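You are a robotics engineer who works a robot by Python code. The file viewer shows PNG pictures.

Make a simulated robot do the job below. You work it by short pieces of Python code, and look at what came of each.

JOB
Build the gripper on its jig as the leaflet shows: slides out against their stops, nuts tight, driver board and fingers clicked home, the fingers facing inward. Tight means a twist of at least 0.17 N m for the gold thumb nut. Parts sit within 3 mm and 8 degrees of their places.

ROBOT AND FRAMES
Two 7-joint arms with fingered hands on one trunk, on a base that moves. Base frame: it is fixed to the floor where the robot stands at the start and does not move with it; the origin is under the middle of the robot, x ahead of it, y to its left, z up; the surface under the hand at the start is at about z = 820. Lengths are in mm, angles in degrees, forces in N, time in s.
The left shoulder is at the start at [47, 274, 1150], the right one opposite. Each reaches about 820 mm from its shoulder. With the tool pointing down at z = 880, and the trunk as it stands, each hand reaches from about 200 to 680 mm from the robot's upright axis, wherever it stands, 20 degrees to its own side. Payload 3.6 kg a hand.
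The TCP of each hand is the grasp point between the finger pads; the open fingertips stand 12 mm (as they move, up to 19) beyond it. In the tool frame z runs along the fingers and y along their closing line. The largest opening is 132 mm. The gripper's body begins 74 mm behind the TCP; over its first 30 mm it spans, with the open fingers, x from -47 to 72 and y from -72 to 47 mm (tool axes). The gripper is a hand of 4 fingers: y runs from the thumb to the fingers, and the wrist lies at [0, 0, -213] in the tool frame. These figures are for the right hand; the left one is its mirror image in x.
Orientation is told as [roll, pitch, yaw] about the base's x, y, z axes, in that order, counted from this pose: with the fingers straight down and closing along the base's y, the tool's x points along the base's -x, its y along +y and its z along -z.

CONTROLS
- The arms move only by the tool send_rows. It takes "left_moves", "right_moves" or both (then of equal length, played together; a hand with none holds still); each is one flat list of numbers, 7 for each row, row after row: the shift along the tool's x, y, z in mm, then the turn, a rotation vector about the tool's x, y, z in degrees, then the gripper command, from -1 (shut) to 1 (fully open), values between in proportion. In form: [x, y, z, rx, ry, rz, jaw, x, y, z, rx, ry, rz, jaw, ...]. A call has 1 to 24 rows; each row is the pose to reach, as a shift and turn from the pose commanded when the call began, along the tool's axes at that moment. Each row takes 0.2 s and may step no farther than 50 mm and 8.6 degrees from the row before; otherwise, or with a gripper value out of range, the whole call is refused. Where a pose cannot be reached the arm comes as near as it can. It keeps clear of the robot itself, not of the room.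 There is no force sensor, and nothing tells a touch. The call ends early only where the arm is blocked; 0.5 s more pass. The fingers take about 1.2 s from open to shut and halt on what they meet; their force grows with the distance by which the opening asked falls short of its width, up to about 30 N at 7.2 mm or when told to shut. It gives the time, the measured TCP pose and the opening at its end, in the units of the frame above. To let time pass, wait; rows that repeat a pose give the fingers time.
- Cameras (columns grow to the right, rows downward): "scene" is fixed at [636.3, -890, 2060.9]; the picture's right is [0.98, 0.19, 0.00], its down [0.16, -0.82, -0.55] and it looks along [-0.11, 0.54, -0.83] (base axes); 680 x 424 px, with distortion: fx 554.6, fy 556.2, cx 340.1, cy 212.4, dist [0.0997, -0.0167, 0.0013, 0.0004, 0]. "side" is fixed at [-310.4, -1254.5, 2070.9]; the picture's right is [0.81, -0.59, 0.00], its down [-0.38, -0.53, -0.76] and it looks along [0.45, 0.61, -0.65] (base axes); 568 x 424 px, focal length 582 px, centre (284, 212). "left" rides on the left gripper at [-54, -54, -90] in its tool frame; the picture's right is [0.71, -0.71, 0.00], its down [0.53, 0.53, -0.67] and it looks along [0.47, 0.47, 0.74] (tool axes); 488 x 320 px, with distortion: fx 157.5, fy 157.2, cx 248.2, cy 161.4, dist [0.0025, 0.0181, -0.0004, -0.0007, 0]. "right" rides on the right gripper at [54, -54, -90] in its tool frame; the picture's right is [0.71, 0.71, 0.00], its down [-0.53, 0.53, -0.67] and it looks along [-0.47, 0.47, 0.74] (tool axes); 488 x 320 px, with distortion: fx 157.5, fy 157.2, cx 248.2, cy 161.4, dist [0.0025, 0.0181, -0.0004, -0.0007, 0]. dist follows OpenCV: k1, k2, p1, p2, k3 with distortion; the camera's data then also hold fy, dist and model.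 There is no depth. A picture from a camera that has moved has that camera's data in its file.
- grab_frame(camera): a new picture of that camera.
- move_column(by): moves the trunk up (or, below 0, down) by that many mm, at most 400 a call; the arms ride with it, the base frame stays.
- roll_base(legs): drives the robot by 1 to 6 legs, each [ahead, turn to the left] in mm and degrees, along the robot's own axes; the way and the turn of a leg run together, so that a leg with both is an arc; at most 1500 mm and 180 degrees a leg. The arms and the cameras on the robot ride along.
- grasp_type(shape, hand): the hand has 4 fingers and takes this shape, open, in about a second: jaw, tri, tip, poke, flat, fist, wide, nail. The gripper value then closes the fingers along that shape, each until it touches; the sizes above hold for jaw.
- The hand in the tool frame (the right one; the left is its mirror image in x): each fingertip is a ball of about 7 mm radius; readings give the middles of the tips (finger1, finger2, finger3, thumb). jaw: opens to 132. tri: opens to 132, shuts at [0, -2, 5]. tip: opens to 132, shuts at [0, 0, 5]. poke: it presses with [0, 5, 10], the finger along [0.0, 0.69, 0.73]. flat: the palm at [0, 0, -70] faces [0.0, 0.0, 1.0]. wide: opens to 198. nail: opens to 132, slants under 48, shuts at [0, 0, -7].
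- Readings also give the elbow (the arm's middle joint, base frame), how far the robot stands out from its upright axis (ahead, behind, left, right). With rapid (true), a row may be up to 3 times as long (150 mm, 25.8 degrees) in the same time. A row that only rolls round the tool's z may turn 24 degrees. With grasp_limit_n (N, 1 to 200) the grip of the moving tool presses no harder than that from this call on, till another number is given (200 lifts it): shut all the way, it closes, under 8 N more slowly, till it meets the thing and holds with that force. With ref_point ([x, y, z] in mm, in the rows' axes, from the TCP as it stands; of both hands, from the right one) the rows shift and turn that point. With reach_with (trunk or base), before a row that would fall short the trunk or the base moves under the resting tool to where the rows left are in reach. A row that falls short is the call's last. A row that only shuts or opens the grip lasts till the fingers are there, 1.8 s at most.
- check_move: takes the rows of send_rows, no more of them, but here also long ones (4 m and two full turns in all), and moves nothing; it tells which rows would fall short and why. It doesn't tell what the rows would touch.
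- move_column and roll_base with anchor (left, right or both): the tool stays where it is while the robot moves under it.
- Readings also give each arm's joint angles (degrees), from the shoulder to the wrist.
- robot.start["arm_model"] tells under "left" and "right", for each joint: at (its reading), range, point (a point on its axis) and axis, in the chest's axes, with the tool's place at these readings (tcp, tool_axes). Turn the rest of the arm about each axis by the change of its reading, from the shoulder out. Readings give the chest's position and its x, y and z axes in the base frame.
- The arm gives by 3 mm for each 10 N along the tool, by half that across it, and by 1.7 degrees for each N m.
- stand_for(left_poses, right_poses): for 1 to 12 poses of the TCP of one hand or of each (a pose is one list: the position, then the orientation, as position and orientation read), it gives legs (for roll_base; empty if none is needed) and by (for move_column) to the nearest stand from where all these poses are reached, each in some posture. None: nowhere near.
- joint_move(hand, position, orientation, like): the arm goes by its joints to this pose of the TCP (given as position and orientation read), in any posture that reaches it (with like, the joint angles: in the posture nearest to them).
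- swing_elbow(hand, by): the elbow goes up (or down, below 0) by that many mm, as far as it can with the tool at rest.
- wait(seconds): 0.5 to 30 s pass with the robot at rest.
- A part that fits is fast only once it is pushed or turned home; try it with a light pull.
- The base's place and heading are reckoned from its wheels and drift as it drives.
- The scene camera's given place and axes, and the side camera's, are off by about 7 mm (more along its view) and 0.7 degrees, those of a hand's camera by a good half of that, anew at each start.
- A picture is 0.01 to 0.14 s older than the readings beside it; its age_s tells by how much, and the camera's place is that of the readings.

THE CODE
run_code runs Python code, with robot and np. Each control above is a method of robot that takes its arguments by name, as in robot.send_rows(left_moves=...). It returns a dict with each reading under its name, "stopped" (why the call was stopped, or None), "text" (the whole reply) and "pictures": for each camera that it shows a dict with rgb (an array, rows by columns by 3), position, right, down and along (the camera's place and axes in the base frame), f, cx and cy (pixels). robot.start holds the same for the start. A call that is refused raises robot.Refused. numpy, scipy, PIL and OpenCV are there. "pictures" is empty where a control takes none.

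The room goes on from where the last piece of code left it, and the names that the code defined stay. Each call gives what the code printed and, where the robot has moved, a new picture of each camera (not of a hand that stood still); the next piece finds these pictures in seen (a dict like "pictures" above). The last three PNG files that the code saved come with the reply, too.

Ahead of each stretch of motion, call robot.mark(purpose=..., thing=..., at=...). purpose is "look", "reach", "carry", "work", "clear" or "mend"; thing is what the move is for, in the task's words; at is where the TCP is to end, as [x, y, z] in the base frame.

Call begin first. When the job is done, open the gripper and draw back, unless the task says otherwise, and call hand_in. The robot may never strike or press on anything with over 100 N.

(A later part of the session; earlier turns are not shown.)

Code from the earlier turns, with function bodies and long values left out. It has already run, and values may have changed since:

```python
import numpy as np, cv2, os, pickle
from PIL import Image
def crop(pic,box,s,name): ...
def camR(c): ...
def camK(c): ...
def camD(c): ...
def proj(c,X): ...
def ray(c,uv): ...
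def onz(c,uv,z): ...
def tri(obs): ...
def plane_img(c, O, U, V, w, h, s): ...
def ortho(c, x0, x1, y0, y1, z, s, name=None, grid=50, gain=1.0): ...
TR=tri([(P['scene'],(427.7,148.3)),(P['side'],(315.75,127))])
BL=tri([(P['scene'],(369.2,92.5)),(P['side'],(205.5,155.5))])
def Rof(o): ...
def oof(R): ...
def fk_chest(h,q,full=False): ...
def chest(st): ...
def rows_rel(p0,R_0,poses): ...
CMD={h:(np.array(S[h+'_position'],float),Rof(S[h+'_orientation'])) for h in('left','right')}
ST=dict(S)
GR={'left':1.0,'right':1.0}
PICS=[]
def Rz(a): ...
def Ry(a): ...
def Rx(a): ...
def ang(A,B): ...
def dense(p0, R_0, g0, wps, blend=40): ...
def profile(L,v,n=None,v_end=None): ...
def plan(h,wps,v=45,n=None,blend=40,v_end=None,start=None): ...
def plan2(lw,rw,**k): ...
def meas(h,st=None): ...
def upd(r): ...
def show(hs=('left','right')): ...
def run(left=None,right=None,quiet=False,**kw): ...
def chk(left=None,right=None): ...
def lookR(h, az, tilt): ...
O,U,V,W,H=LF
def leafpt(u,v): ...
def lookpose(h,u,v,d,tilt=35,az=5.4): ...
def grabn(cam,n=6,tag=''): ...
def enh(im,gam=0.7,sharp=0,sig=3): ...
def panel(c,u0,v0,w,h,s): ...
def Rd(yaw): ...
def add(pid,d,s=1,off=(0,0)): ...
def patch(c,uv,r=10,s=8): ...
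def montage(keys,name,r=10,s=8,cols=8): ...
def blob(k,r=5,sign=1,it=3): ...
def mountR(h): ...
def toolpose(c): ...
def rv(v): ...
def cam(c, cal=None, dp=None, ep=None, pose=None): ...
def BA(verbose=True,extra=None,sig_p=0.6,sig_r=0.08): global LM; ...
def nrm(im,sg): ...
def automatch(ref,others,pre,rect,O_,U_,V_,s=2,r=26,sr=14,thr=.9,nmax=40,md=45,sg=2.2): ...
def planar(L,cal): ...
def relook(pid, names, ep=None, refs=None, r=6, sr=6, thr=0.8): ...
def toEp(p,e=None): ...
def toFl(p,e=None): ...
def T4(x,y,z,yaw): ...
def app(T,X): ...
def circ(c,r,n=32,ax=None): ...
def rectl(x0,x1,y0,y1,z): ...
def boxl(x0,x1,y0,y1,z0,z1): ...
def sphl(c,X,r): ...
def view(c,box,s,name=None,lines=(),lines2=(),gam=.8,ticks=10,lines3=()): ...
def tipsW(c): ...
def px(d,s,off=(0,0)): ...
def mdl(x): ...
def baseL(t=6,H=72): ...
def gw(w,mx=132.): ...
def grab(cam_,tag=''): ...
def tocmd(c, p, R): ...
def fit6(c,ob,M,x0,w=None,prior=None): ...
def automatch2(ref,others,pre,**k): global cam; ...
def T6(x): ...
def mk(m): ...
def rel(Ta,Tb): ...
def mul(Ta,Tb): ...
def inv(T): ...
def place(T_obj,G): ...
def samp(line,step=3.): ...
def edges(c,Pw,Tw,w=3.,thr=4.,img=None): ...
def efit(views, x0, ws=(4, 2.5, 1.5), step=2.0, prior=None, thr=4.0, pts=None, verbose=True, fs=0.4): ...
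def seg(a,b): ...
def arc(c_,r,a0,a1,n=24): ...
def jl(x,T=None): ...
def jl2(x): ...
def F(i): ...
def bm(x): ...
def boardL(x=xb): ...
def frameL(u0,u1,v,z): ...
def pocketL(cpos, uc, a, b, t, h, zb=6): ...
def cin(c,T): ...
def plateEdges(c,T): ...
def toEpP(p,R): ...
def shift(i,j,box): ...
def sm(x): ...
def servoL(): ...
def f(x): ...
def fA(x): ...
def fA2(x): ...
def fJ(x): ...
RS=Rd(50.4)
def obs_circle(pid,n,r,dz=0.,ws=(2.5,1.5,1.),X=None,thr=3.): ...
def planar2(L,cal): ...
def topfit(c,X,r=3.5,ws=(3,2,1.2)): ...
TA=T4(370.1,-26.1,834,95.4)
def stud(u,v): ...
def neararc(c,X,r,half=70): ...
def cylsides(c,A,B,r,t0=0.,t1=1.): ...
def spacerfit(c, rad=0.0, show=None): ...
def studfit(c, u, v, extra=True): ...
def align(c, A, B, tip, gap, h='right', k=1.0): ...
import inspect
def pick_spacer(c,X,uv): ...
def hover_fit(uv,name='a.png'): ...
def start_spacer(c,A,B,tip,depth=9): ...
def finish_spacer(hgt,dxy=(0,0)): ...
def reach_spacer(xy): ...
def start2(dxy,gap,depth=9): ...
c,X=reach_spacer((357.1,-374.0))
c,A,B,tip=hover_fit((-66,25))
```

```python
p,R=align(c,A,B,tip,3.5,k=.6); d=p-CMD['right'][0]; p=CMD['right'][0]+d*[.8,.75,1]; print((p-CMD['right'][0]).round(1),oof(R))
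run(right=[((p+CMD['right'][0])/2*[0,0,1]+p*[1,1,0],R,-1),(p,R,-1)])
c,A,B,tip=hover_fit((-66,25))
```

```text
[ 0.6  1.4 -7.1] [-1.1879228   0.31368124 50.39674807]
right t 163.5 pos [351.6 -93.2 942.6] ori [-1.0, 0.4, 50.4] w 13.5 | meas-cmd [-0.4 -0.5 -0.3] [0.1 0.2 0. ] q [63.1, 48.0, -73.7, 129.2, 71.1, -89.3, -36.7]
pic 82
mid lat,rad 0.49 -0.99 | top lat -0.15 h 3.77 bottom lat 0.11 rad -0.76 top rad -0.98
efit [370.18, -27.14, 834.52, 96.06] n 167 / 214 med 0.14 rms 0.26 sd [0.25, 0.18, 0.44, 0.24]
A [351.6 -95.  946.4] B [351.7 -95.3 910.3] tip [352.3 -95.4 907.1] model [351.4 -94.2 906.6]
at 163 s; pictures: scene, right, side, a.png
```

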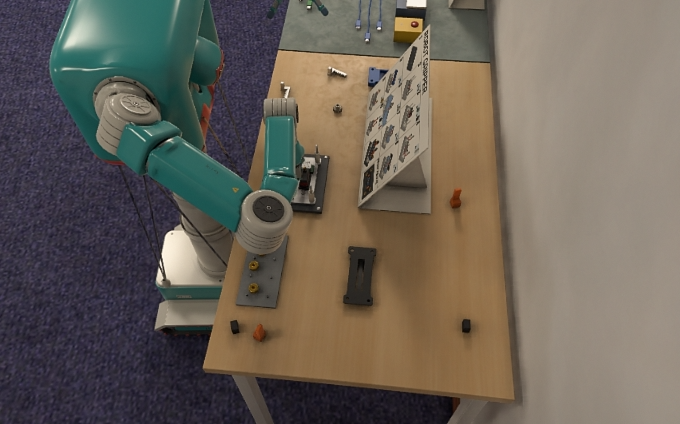

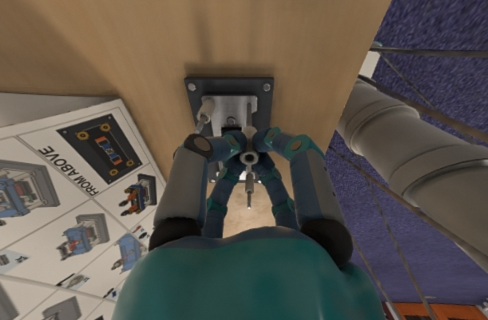

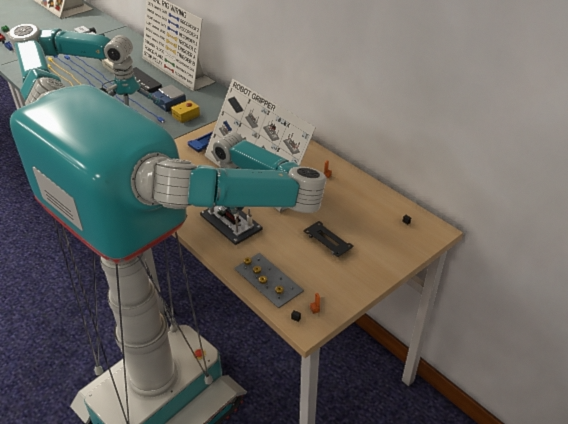

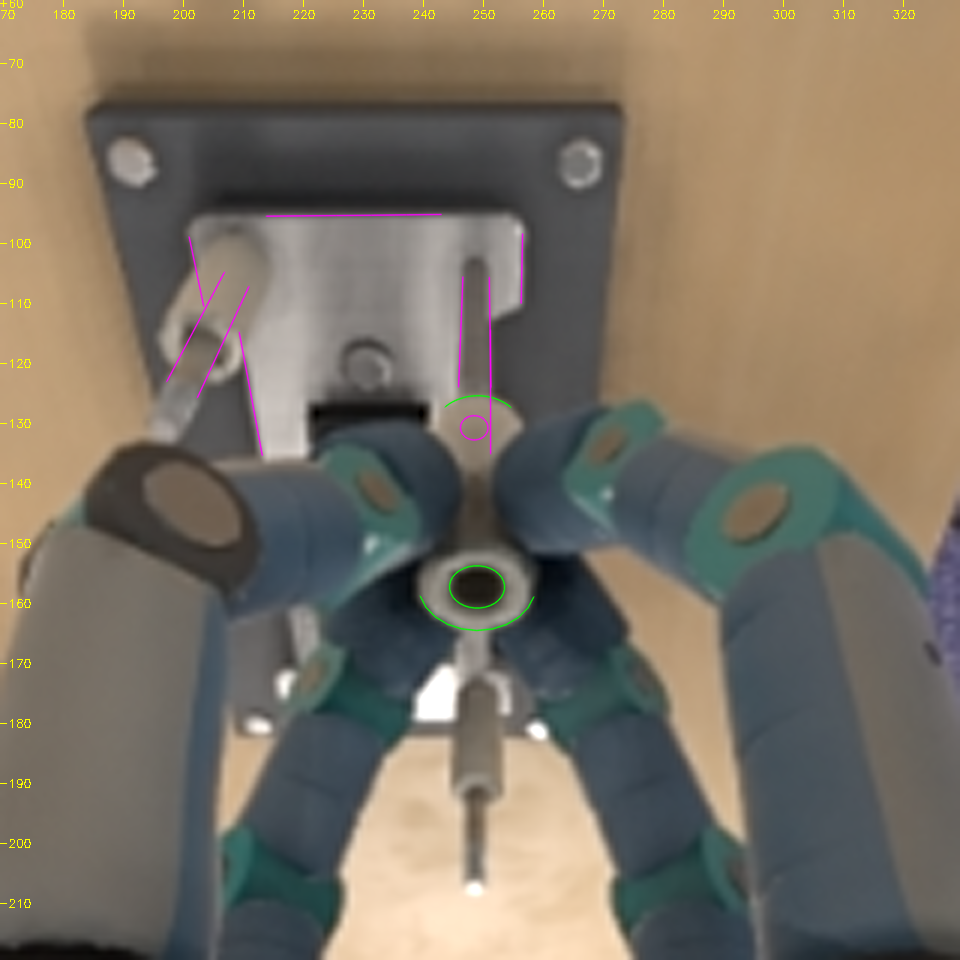

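```python
start2((0.5,0.1),3.3)
```

```text
right t 165.0 pos [352.4 -92.6 929.8] ori [-1.1, 0.2, 50.3] w 13.5 | meas-cmd [-0.1  0.  -0.8] [ 0.1 -0.  -0.1] q [62.0, 47.3, -74.9, 127.9, 69.2, -88.4, -37.3]
mid lat,rad 0.49 -0.99 | top lat -0.11 h 3.97 bottom lat 0.29 rad -0.90 top rad -0.96
A [352.1 -94.  934.2] B [352.1 -94.5 898.1]
at 165 s; pictures: scene, right, side, a.png
```

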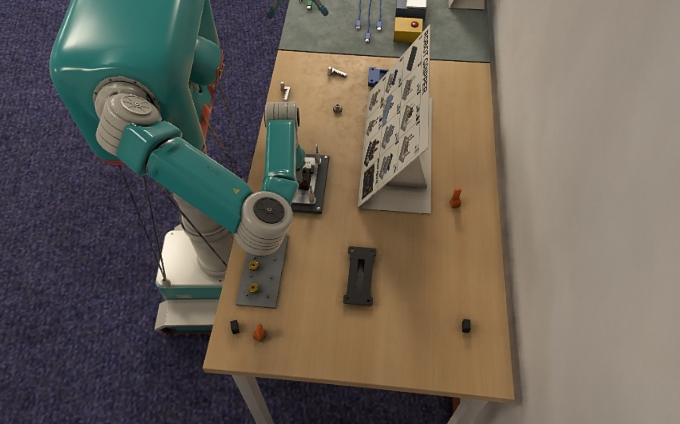

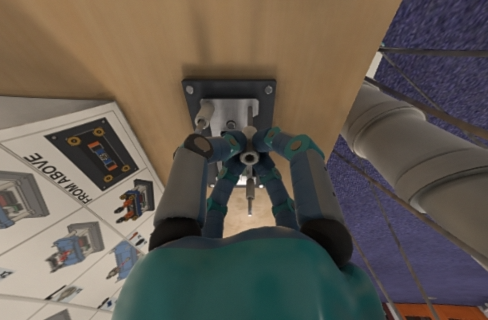

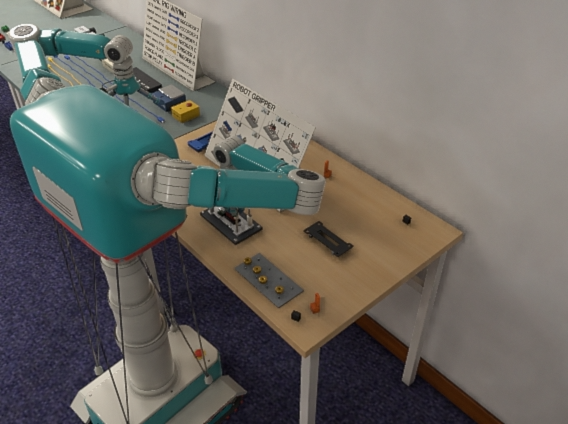

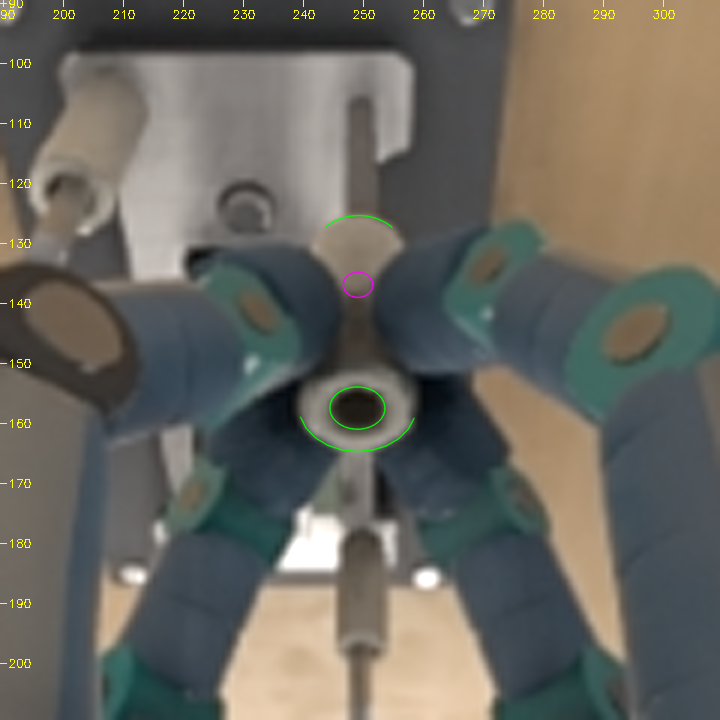

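```python
finish_spacer(3.9,(0.,0.))
for i in range(len(PICS)):
    c=PICS[i]
    if c['cam']=='left': print(i,c.get('tag'),np.round(c['position']),np.round(c['along'],2),c.get('ep'))
```

```text
right t 166.7 pos [353.2 -93.8 871.9] ori [-1.1, 0.2, 50.3] w 13.5 | meas-cmd [ 0.7 -1.2 -0.5] [ 0.1 -0.  -0.1] q [56.8, 44.8, -79.7, 122.4, 61.0, -83.8, -39.6]
2 start [ 472.  -92. 1256.] [-0.47  0.47 -0.74] None
4 leaf [ 391.  276. 1000.] [ 0.97  0.09 -0.23] None
9 leaf [ 391.  276. 1000.] [ 0.97  0.09 -0.23] None
11 leftparts0 [ 245.  327. 1037.] [ 0.67  0.06 -0.74] None
31 leftparts1 [ 191.  373. 1039.] [ 0.64  0.18 -0.75] 2
36  [ 190.  375. 1038.] [ 0.64  0.18 -0.74] 2
65 leftparts2 [ 191.  375. 1157.] [ 0.64  0.18 -0.74] 2
at 168 s; pictures: scene, right, side
```

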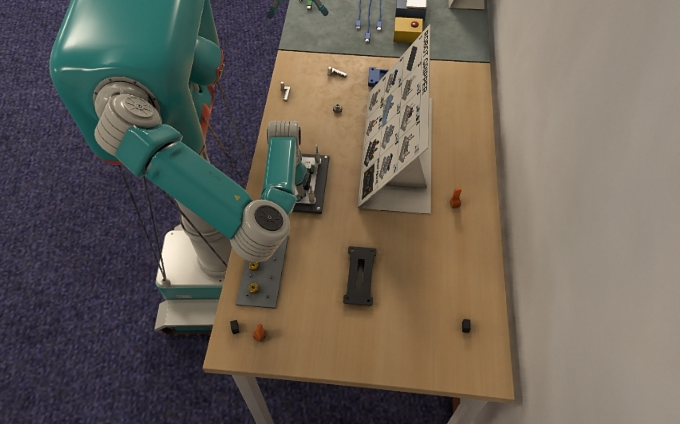

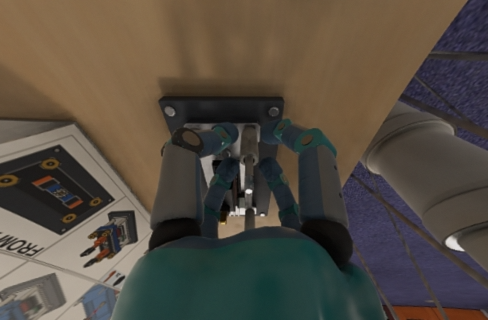

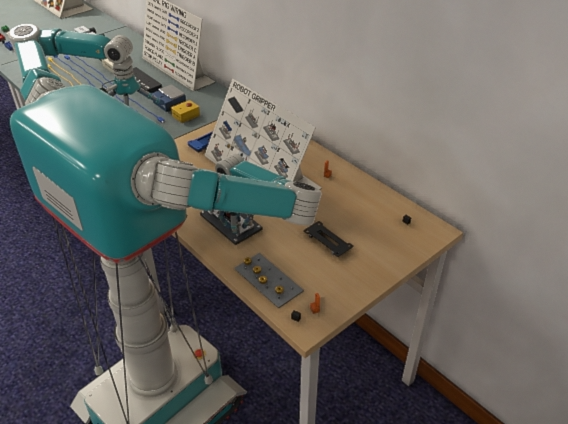

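```python
ims=[]
for i in (9,11,31,65):
    c=F(i); ims.append(ortho(c,440,680,300,500,834,2.4,gain=1.3,grid=50))
Image.fromarray(np.vstack([np.hstack(ims[:2]),np.hstack(ims[2:])])).save('a.png')
ims=[cv2.resize(PICS[i]['rgb'],None,fx=1.6,fy=1.6,interpolation=cv2.INTER_CUBIC) for i in (9,11,31,65)]
Image.fromarray(np.vstack([np.hstack(ims[:2]),np.hstack(ims[2:])])).save('b.png')
```

```text
at 168 s; pictures: a.png, b.png
```

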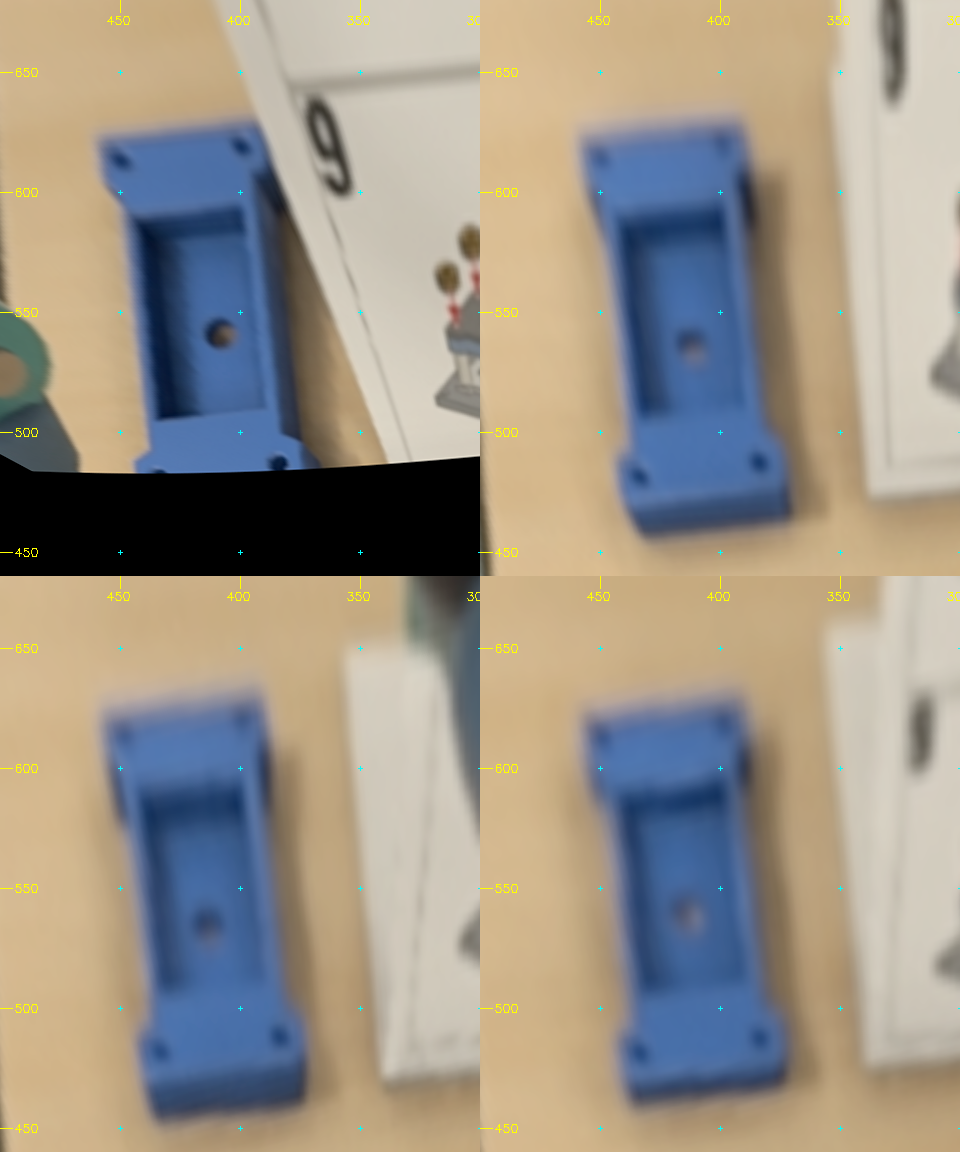

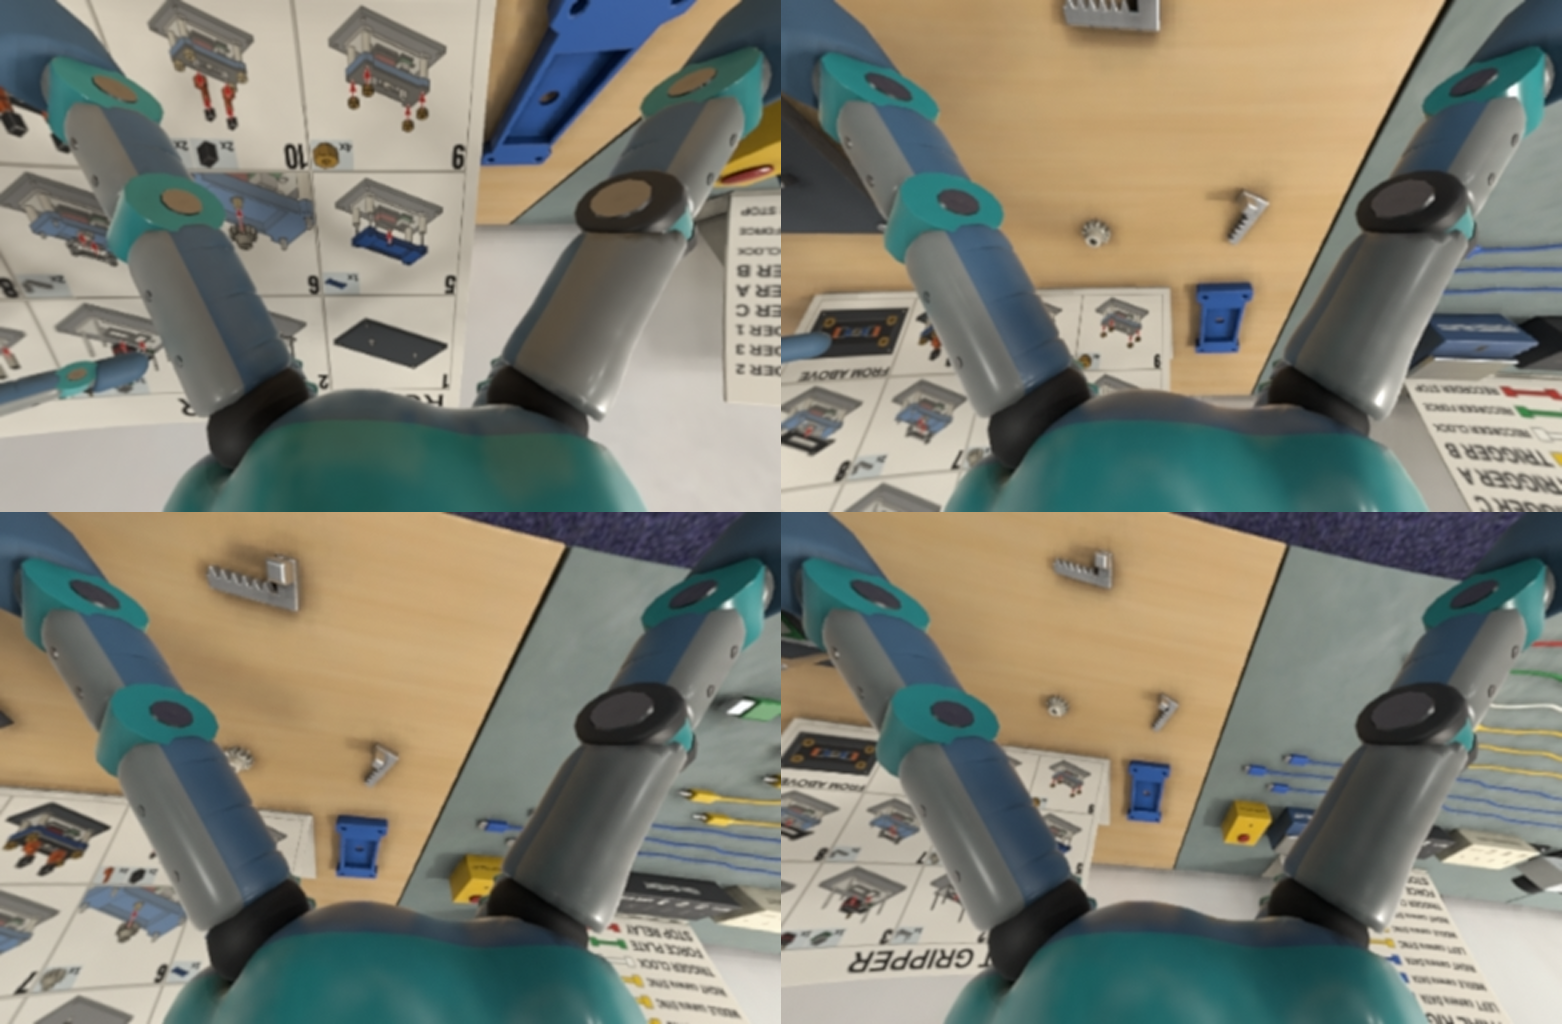

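```python
def blueL(hl=42,hw=23,dep=10,full=True,ww=28):
    L=[circ([a,b,0],3.4) for a in(-66,66) for b in(-25,25)]
    L+=[seg([-hl,s*hw,0],[hl,s*hw,0]) for s in(-1,1)]+[seg([s*hl,-hw,0],[s*hl,hw,0]) for s in(-1,1)]
    L+=[seg([-48,s*ww,0],[48,s*ww,0]) for s in(-1,1)]+[seg([s*77,-30,0],[s*77,30,0]) for s in(-1,1)]
    L+=[seg([a*58,b*35,0],[a*73,b*35,0]) for a in(-1,1) for b in(-1,1)]
    if full: L+=[circ([0,0,-dep],6)]
    return L
fb=lambda x:[app(T4(x[0],x[1],x[2],x[3]),l) for l in blueL(x[4],x[5],x[6],ww=x[7])]
xbl=efit([(F(i),fb) for i in (9,11,65)],[550,416.5,835,6.3,42,23,10,28],ws=(2.5,1.5,1),step=2)
ims=[]
for i in (9,11,65):
    c=F(i); q=proj(c,[xbl[:3]])[0]; w=55 if i==9 else 36
    im=view(c,(q[0]-w,max(q[1]-w,0),q[0]+w,max(q[1]-w,0)+2*w),500/(2*w),lines=fb(xbl)); ims.append(cv2.resize(im,(500,500)))
Image.fromarray(np.hstack(ims)).save('a.png')
print(O,U,V,H,W); print(TR,BL)
```

```text
efit [548.2, 415.14, 835.19, 6.48, 42.09, 22.65, 8.85, 27.33] n 1022 / 1137 med 0.23 rms 0.35 sd [0.15, 0.09, 0.13, 0.07, 0.09, 0.07, 0.2, 0.06]
[ 633.86574948  393.18987134 1078.36937752] [ 0.09412888 -0.99556002  0.        ] [-0.5117108  -0.04838158 -0.85779443] 298.8704151130528 429.9403024396593
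(array([ 675.57302592,  -59.03524892, 1094.49629873]), [array([0.3, 3.5]), array([-1.6, -2. ])]) (array([487.07288485, 342.74851971, 840.44757933]), [array([0.3, 4.1]), array([-2. , -2.7])])
at 168 s; pictures: a.png
```

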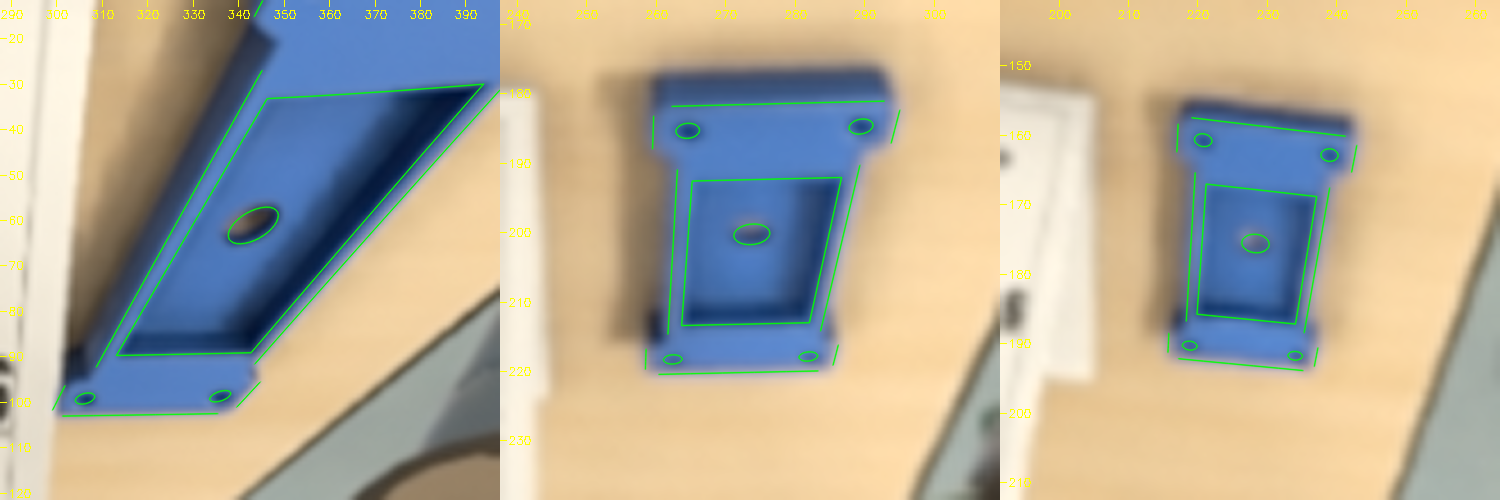

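```python
print(CMD['left'][0],oof(CMD['left'][1]),ST['left_joints'] if 'left_joints' in ST else [k for k in ST])
Tbl=T4(*xbl[:4]); eb=np.array([xbl[0],xbl[1],834.8]); Rbl=Rd(51.5)
pl=plan('left',[([400,420,1010],Rd(-10),1),([470,412,960],Rd(51.5),gw(100)),([eb[0],eb[1],900],Rbl,gw(100)),(eb,Rbl,gw(100))],v=45,blend=30)
print(len(pl)); t=chk(left=pl)
```

```text
[ 264.4  395.2 1068.3] [ 1.000e-01 -2.000e-01 -1.191e+02] ['stopped', 'text', 't', 'left_position', 'left_orientation', 'left_grip_width', 'left_shape', 'left_fingertips', 'left_joint angles', 'left_elbow', 'right_position', 'right_orientation', 'right_grip_width', 'right_shape', 'right_fingertips', 'right_joint angles', 'right_elbow', 'trunk travel left (down, up)', 'robot x, y, heading', 'stands out', 'chest position', 'chest axes', 'pictures', 'arm_model', "left joints allow a turn about the tool's z of", "right joints allow a turn about the tool's z of", 'cut short']
27
every row is in reach
at 168 s; pictures: scene, side
```

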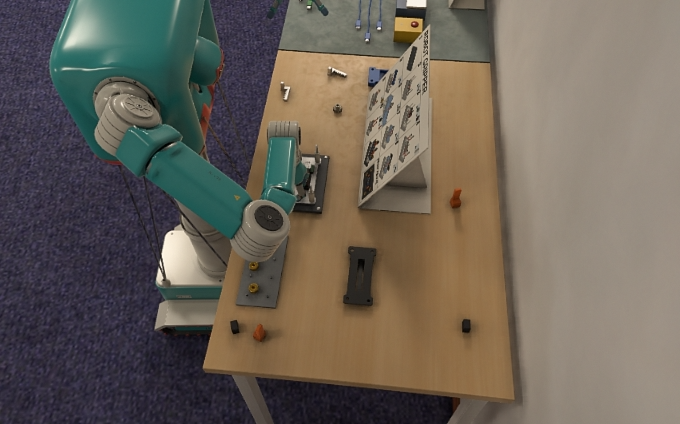

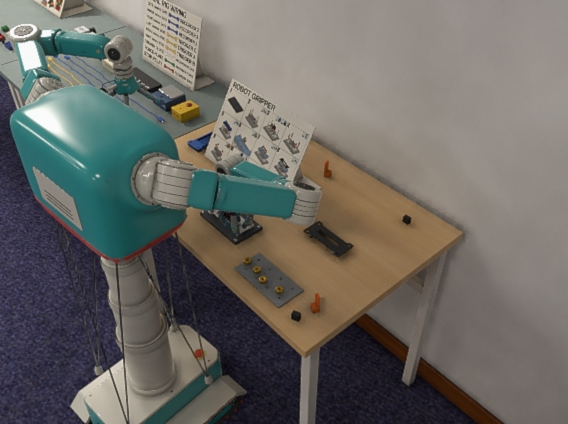

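```python
robot.mark(purpose='reach',thing='guide plate',at=[float(v) for v in eb])
rr=robot.grasp_type(shape='jaw',hand='left'); upd(rr); GR['left']=1
pR,RR=CMD['right']
gB=gw(100)
l=plan('left',[([385,425,1010],Rd(-10),1),([455,414,950],Rbl,gB),([eb[0],eb[1]+2,900],Rbl,gB),([eb[0],eb[1],850],Rbl,gB)],v=47,blend=30,v_end=10)
r_=plan('right',[([pR[0],pR[1],950],RS,gw(30)),([365,-140,955],RS,gw(40)),([383,-200,950],RS,1)],v=25,blend=25)
r_=r_+[r_[-1]]*(len(l)-len(r_)); print(len(l),len(r_))
t=chk(left=l,right=r_)
if 'every row' in t: r=run(left=l,right=r_)
print(ST['chest position'])
c=grabn('left',6,'blue hover'); i=len(PICS)-1; c=F(i); print(i,c['tool'][0])
view(c,(0,0,488,320),2.6,'a.png',lines=fb(xbl),ticks=50)
```

```text
26 26
every row is in reach
left t 175.2 pos [546.  414.7 847.7] ori [0.2, -0.1, 51.5] w 101.1 | meas-cmd [-2.2 -0.4 -2.3] [0.2 0.1 0. ] q [64.4, 27.8, -62.2, 32.8, -105.7, 75.0, -34.3]
right t 175.2 pos [ 383.1 -199.4  950.2] ori [0.0, 0.2, 50.4] w 131.7 | meas-cmd [0.1 0.6 0.2] [-0.2  0.1  0. ] q [56.8, 70.3, -69.9, 132.3, 74.8, -80.8, -54.9]
[17.2, 3.6, 1243.1]
84 [546.58719513 414.08264169 848.09843943]
at 175 s; pictures: scene, right, left, side, a.png
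```

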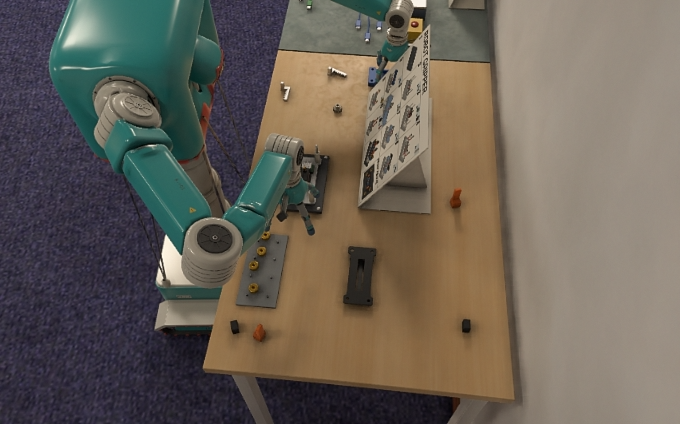

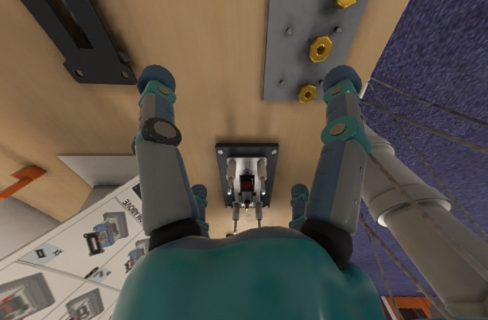

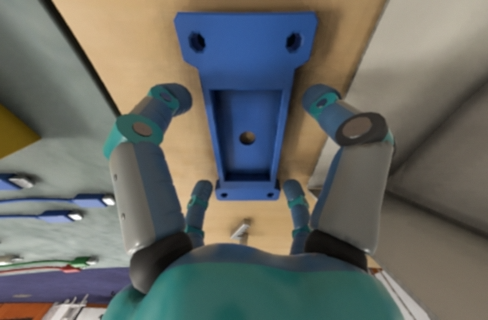

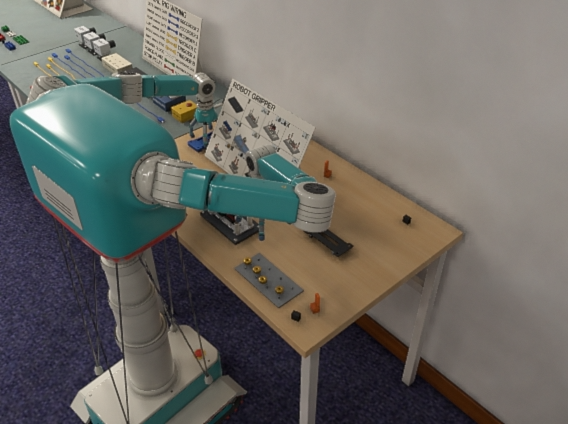

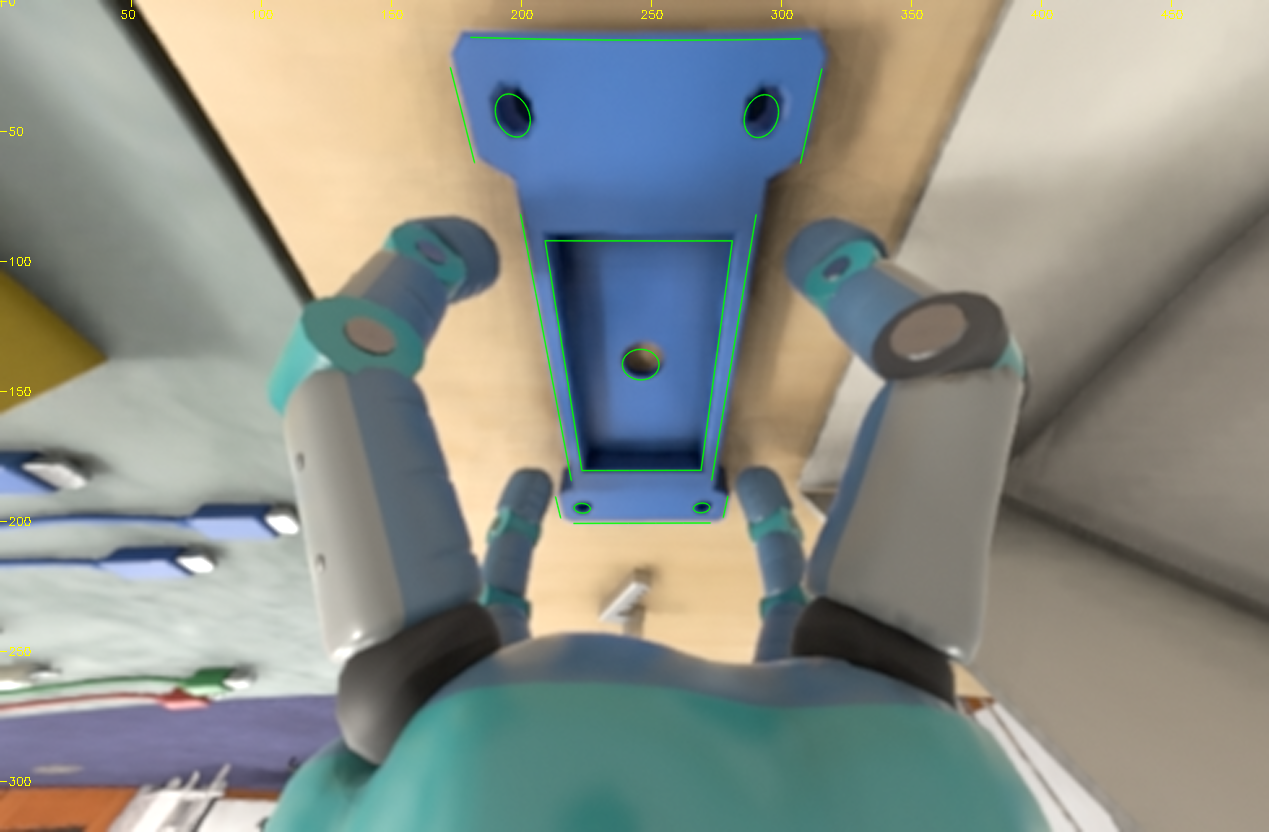

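```python
def blueL(hl=42,hw=23,dep=10,ww=27.5,el=77,ew=35,holes=3.3):
    L=[circ([a,b,0],holes) for a in(-66,66) for b in(-25,25)] if holes else []
    L+=[seg([-hl+2,s*hw,0],[hl-2,s*hw,0]) for s in(-1,1)]+[seg([s*hl,-hw+2,0],[s*hl,hw-2,0]) for s in(-1,1)]
    L+=[seg([-50,s*ww,0],[50,s*ww,0]) for s in(-1,1)]+[seg([s*el,-29,0],[s*el,29,0]) for s in(-1,1)]
    L+=[seg([a*58,b*ew,0],[a*72,b*ew,0]) for a in(-1,1) for b in(-1,1)]
    L+=[circ([0,0,-dep],6)]
    return L
fb=lambda x:[app(T6(x[:6]),l) for l in blueL(*x[6:])]
x0=[549.2,414.8,835.2,0,0,6.5,42,22.7,9,27.5,77,35]
xb2=efit([(c,fb)],x0,ws=(3,2,1.2),step=1.5,prior=np.array([0,0,0,1,1,0,0,0,0,0,2,2]))
view(c,(160,0,340,215),4.5,'a.png',lines=fb(xb2))
```

```text
efit [549.35, 414.81, 836.05, -0.36, -0.56, 6.6, 43.14, 22.54, 9.71, 27.43, 76.85, 34.19] n 477 / 491 med 0.2 rms 0.35 sd [0.09, 0.03, 0.16, 0.2, 0.09, 0.03, 0.08, 0.06, 0.28, 0.05, 0.09, 0.09]
at 175 s; pictures: a.png
```

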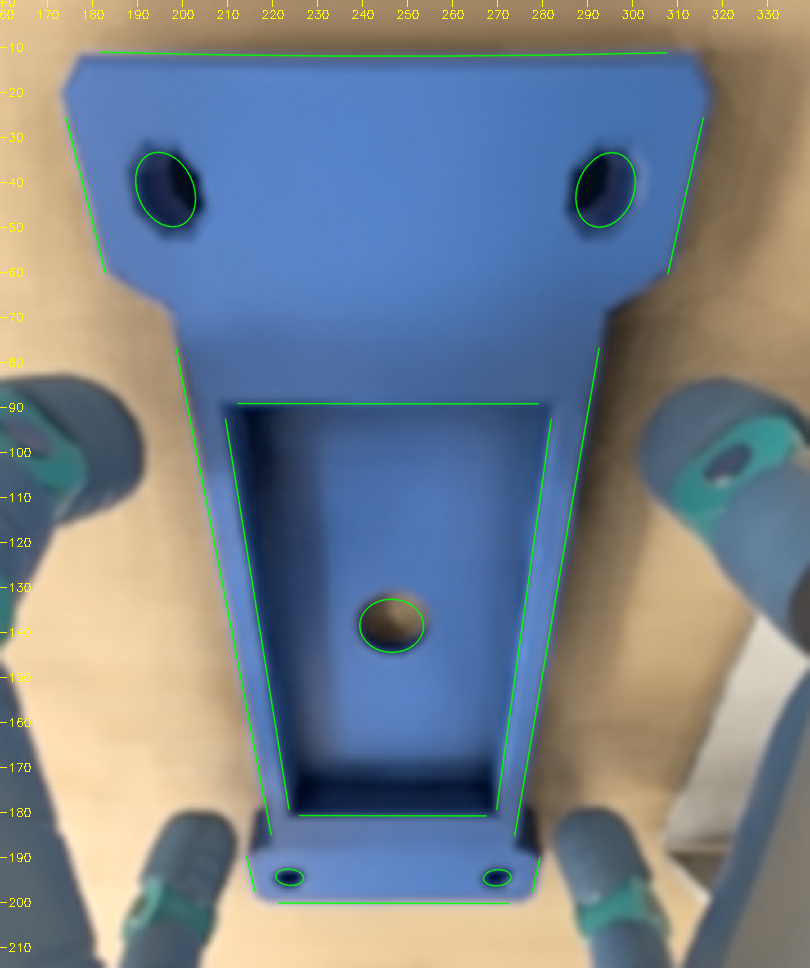

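```python
p,R=tocmd(c,[xb2[0]-.5,xb2[1],xb2[2]-0.7],Rd(45+xb2[5]))
p0=CMD['left'][0]
run(left=[(p0+(p-p0)*[1,1,.55],R,gB),(p,R,gw(94))])
c=grabn('left',3,'blue grasp'); c=F(len(PICS)-1)
x=efit([(c,lambda x:[app(T4(*x),l) for l in blueL(*xb2[6:],holes=3.8)])],[xb2[0],xb2[1],xb2[2],xb2[5]],ws=(3,2,1.2),step=1.5)
dd=c['tool'][0]-x[:3]; print('tool - plate top centre',dd.round(2))
if abs(dd[2]+0.5)<1.6 and abs(dd[1])<2:
    run(left=[(p,R,-1),(p,R,-1),(p,R,-1)],grasp_limit_n=20); print(ST['left_fingertips'])
    robot.mark(purpose='carry',thing='guide plate',at=[370.,-26.,890.])
    run(left=plan('left',[(p+[-1,0,25],R,-1)],v=9)); print(ST['left_fingertips'])
    c=grabn('left',6,'blue lifted'); c=F(len(PICS)-1)
    fb6=lambda x:[app(T6(x),l) for l in blueL(*xb2[6:],holes=3.8)]
    x=efit([(c,fb6)],[*(c['tool'][0]-dd),0,0,xb2[5]],ws=(4,2.5,1.2),step=1.5); print(c['tool'][0]-x[:3])
    view(c,(150,0,350,225),4.,'a.png',lines=fb6(x))
```

```text
left t 176.1 pos [548.3 417.  836.6] ori [-0.1, 0.2, 51.6] w 88.7 | meas-cmd [-2.2  1.1 -0.7] [0.  0.1 0. ] q [65.0, 24.4, -61.8, 25.0, -104.9, 73.0, -38.7]
efit [549.87, 415.37, 836.15, 6.36] n 478 / 501 med 0.3 rms 0.4 sd [0.02, 0.02, 0.05, 0.03]
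tool - plate top centre [-1.05  0.35  0.27]
left t 177.2 pos [548.2 417.5 836.4] ori [-0.1, 0.3, 51.6] w 76.3 | meas-cmd [-2.3  1.6 -0.9] [-0.1  0.2  0. ] q [65.0, 24.4, -61.8, 25.0, -104.9, 73.0, -38.7]
[[-43.8, 0.2, 5.0], [-0.5, 43.5, 4.9], [45.1, 0.2, 4.7], [-0.3, -45.9, 5.3]]
left t 178.7 pos [548.1 415.2 862.1] ori [-0.1, 0.2, 51.5] w 76.3 | meas-cmd [-1.4 -0.7 -0.2] [ 0.   0.1 -0.1] q [65.1, 29.4, -62.0, 35.1, -105.0, 76.4, -33.5]
[[-43.8, 0.2, 5.0], [-0.5, 43.5, 4.9], [45.1, 0.2, 4.7], [-0.3, -45.9, 5.3]]
efit [549.33, 414.34, 862.23, -0.22, -0.07, 5.89] n 463 / 501 med 0.21 rms 0.41 sd [0.02, 0.04, 0.05, 0.19, 0.06, 0.03]
[-1.37526742  0.62229564  0.28120223]
at 179 s; pictures: scene, left, side, a.png
```

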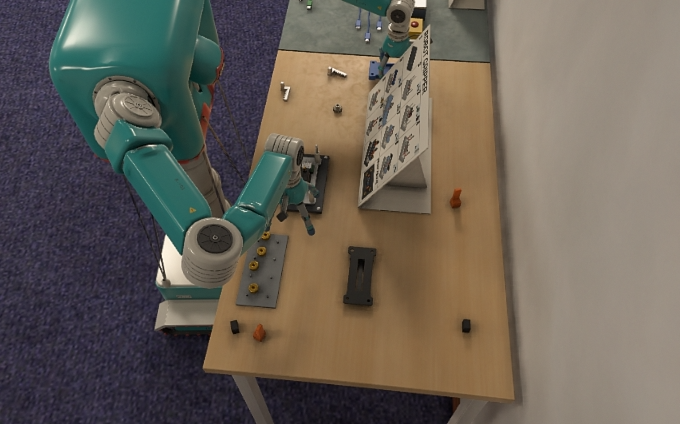

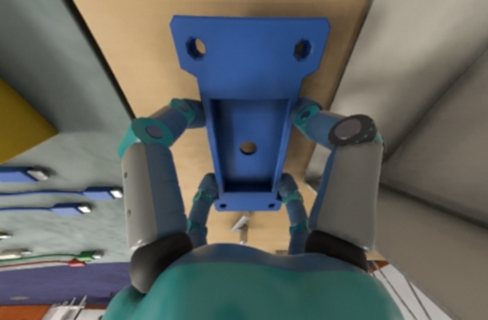

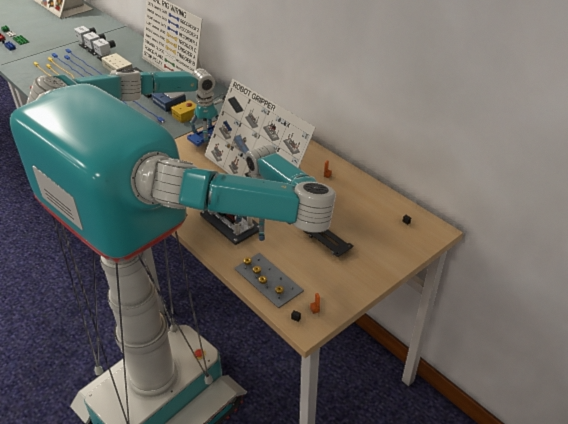

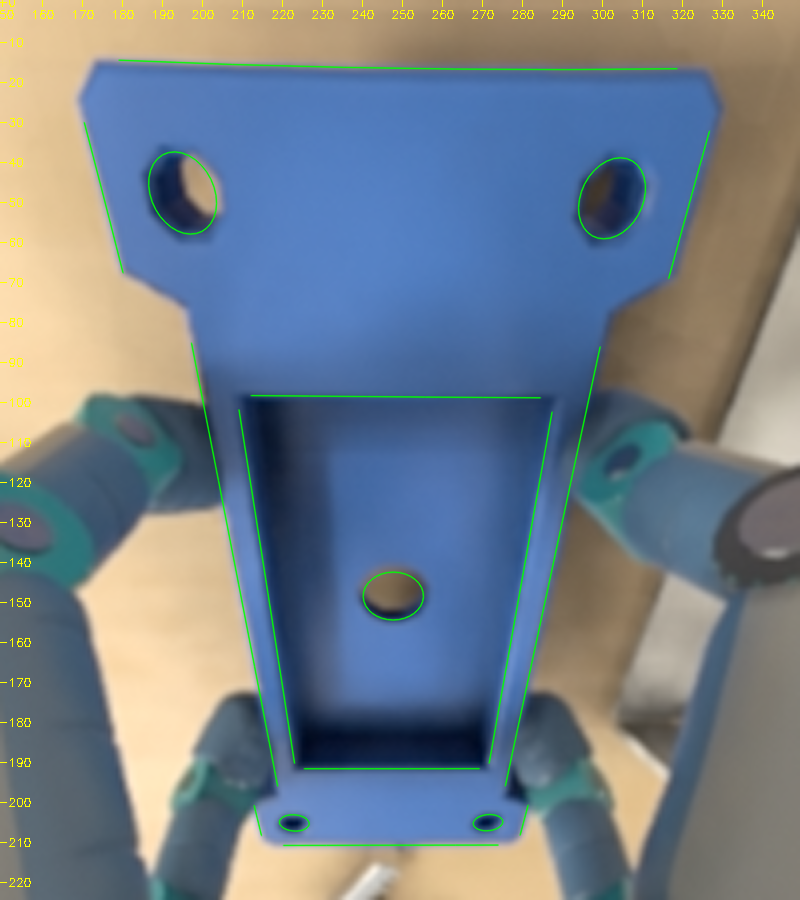

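```python
Gb=rel(c['tool'],T6(x)); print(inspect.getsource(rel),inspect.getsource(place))
pe,Re=place(T4(370.1,-26.1,906.6+14+13,95.4),Gb); print(pe,oof(Re))
p,R=CMD['left']
l=plan('left',[([535,415,905],R,-1),([425,395,955],Rd(70),-1),([375,130,962],Re,-1),([pe[0],pe[1],955],Re,-1),(pe,Re,-1)],v=38,blend=40,v_end=5)
print(len(l)); t=chk(left=l)
if 'every row' in t: r=run(left=l)
cl=grabn('left',6,'blue over studs'); il=len(PICS)-1; cl=F(il)
cr=grabn('right',6,'blue over studs'); ir=len(PICS)-1; cr=F(ir); print(il,ir)
Tb_=mul(cl['tool'],Gb)
studL=lambda T:[l for u in(-66,66) for v in(-25,25) for l in(circ(app(T,[u,v,72.6]),2.2),circ(app(T,[u,v,42]),7.5))]
view(cl,(130,0,370,240),3.6,'a.png',lines=[app(Tb_,l) for l in blueL(*xb2[6:],holes=3.8)],lines2=studL(TA))
view(cr,(195,120,305,230),8,'b.png',lines=[app(Tb_,l) for l in blueL(*xb2[6:],holes=3.8)],lines2=studL(TA))
```

```text
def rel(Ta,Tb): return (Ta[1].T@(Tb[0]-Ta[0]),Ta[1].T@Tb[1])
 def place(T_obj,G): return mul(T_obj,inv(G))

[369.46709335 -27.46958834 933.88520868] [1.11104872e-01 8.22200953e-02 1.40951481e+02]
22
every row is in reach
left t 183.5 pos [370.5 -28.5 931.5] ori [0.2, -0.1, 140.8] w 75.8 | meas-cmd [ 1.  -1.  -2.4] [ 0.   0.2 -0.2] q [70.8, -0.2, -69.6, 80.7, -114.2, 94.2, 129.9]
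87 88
at 183 s; pictures: scene, left, side, a.png, b.png
```

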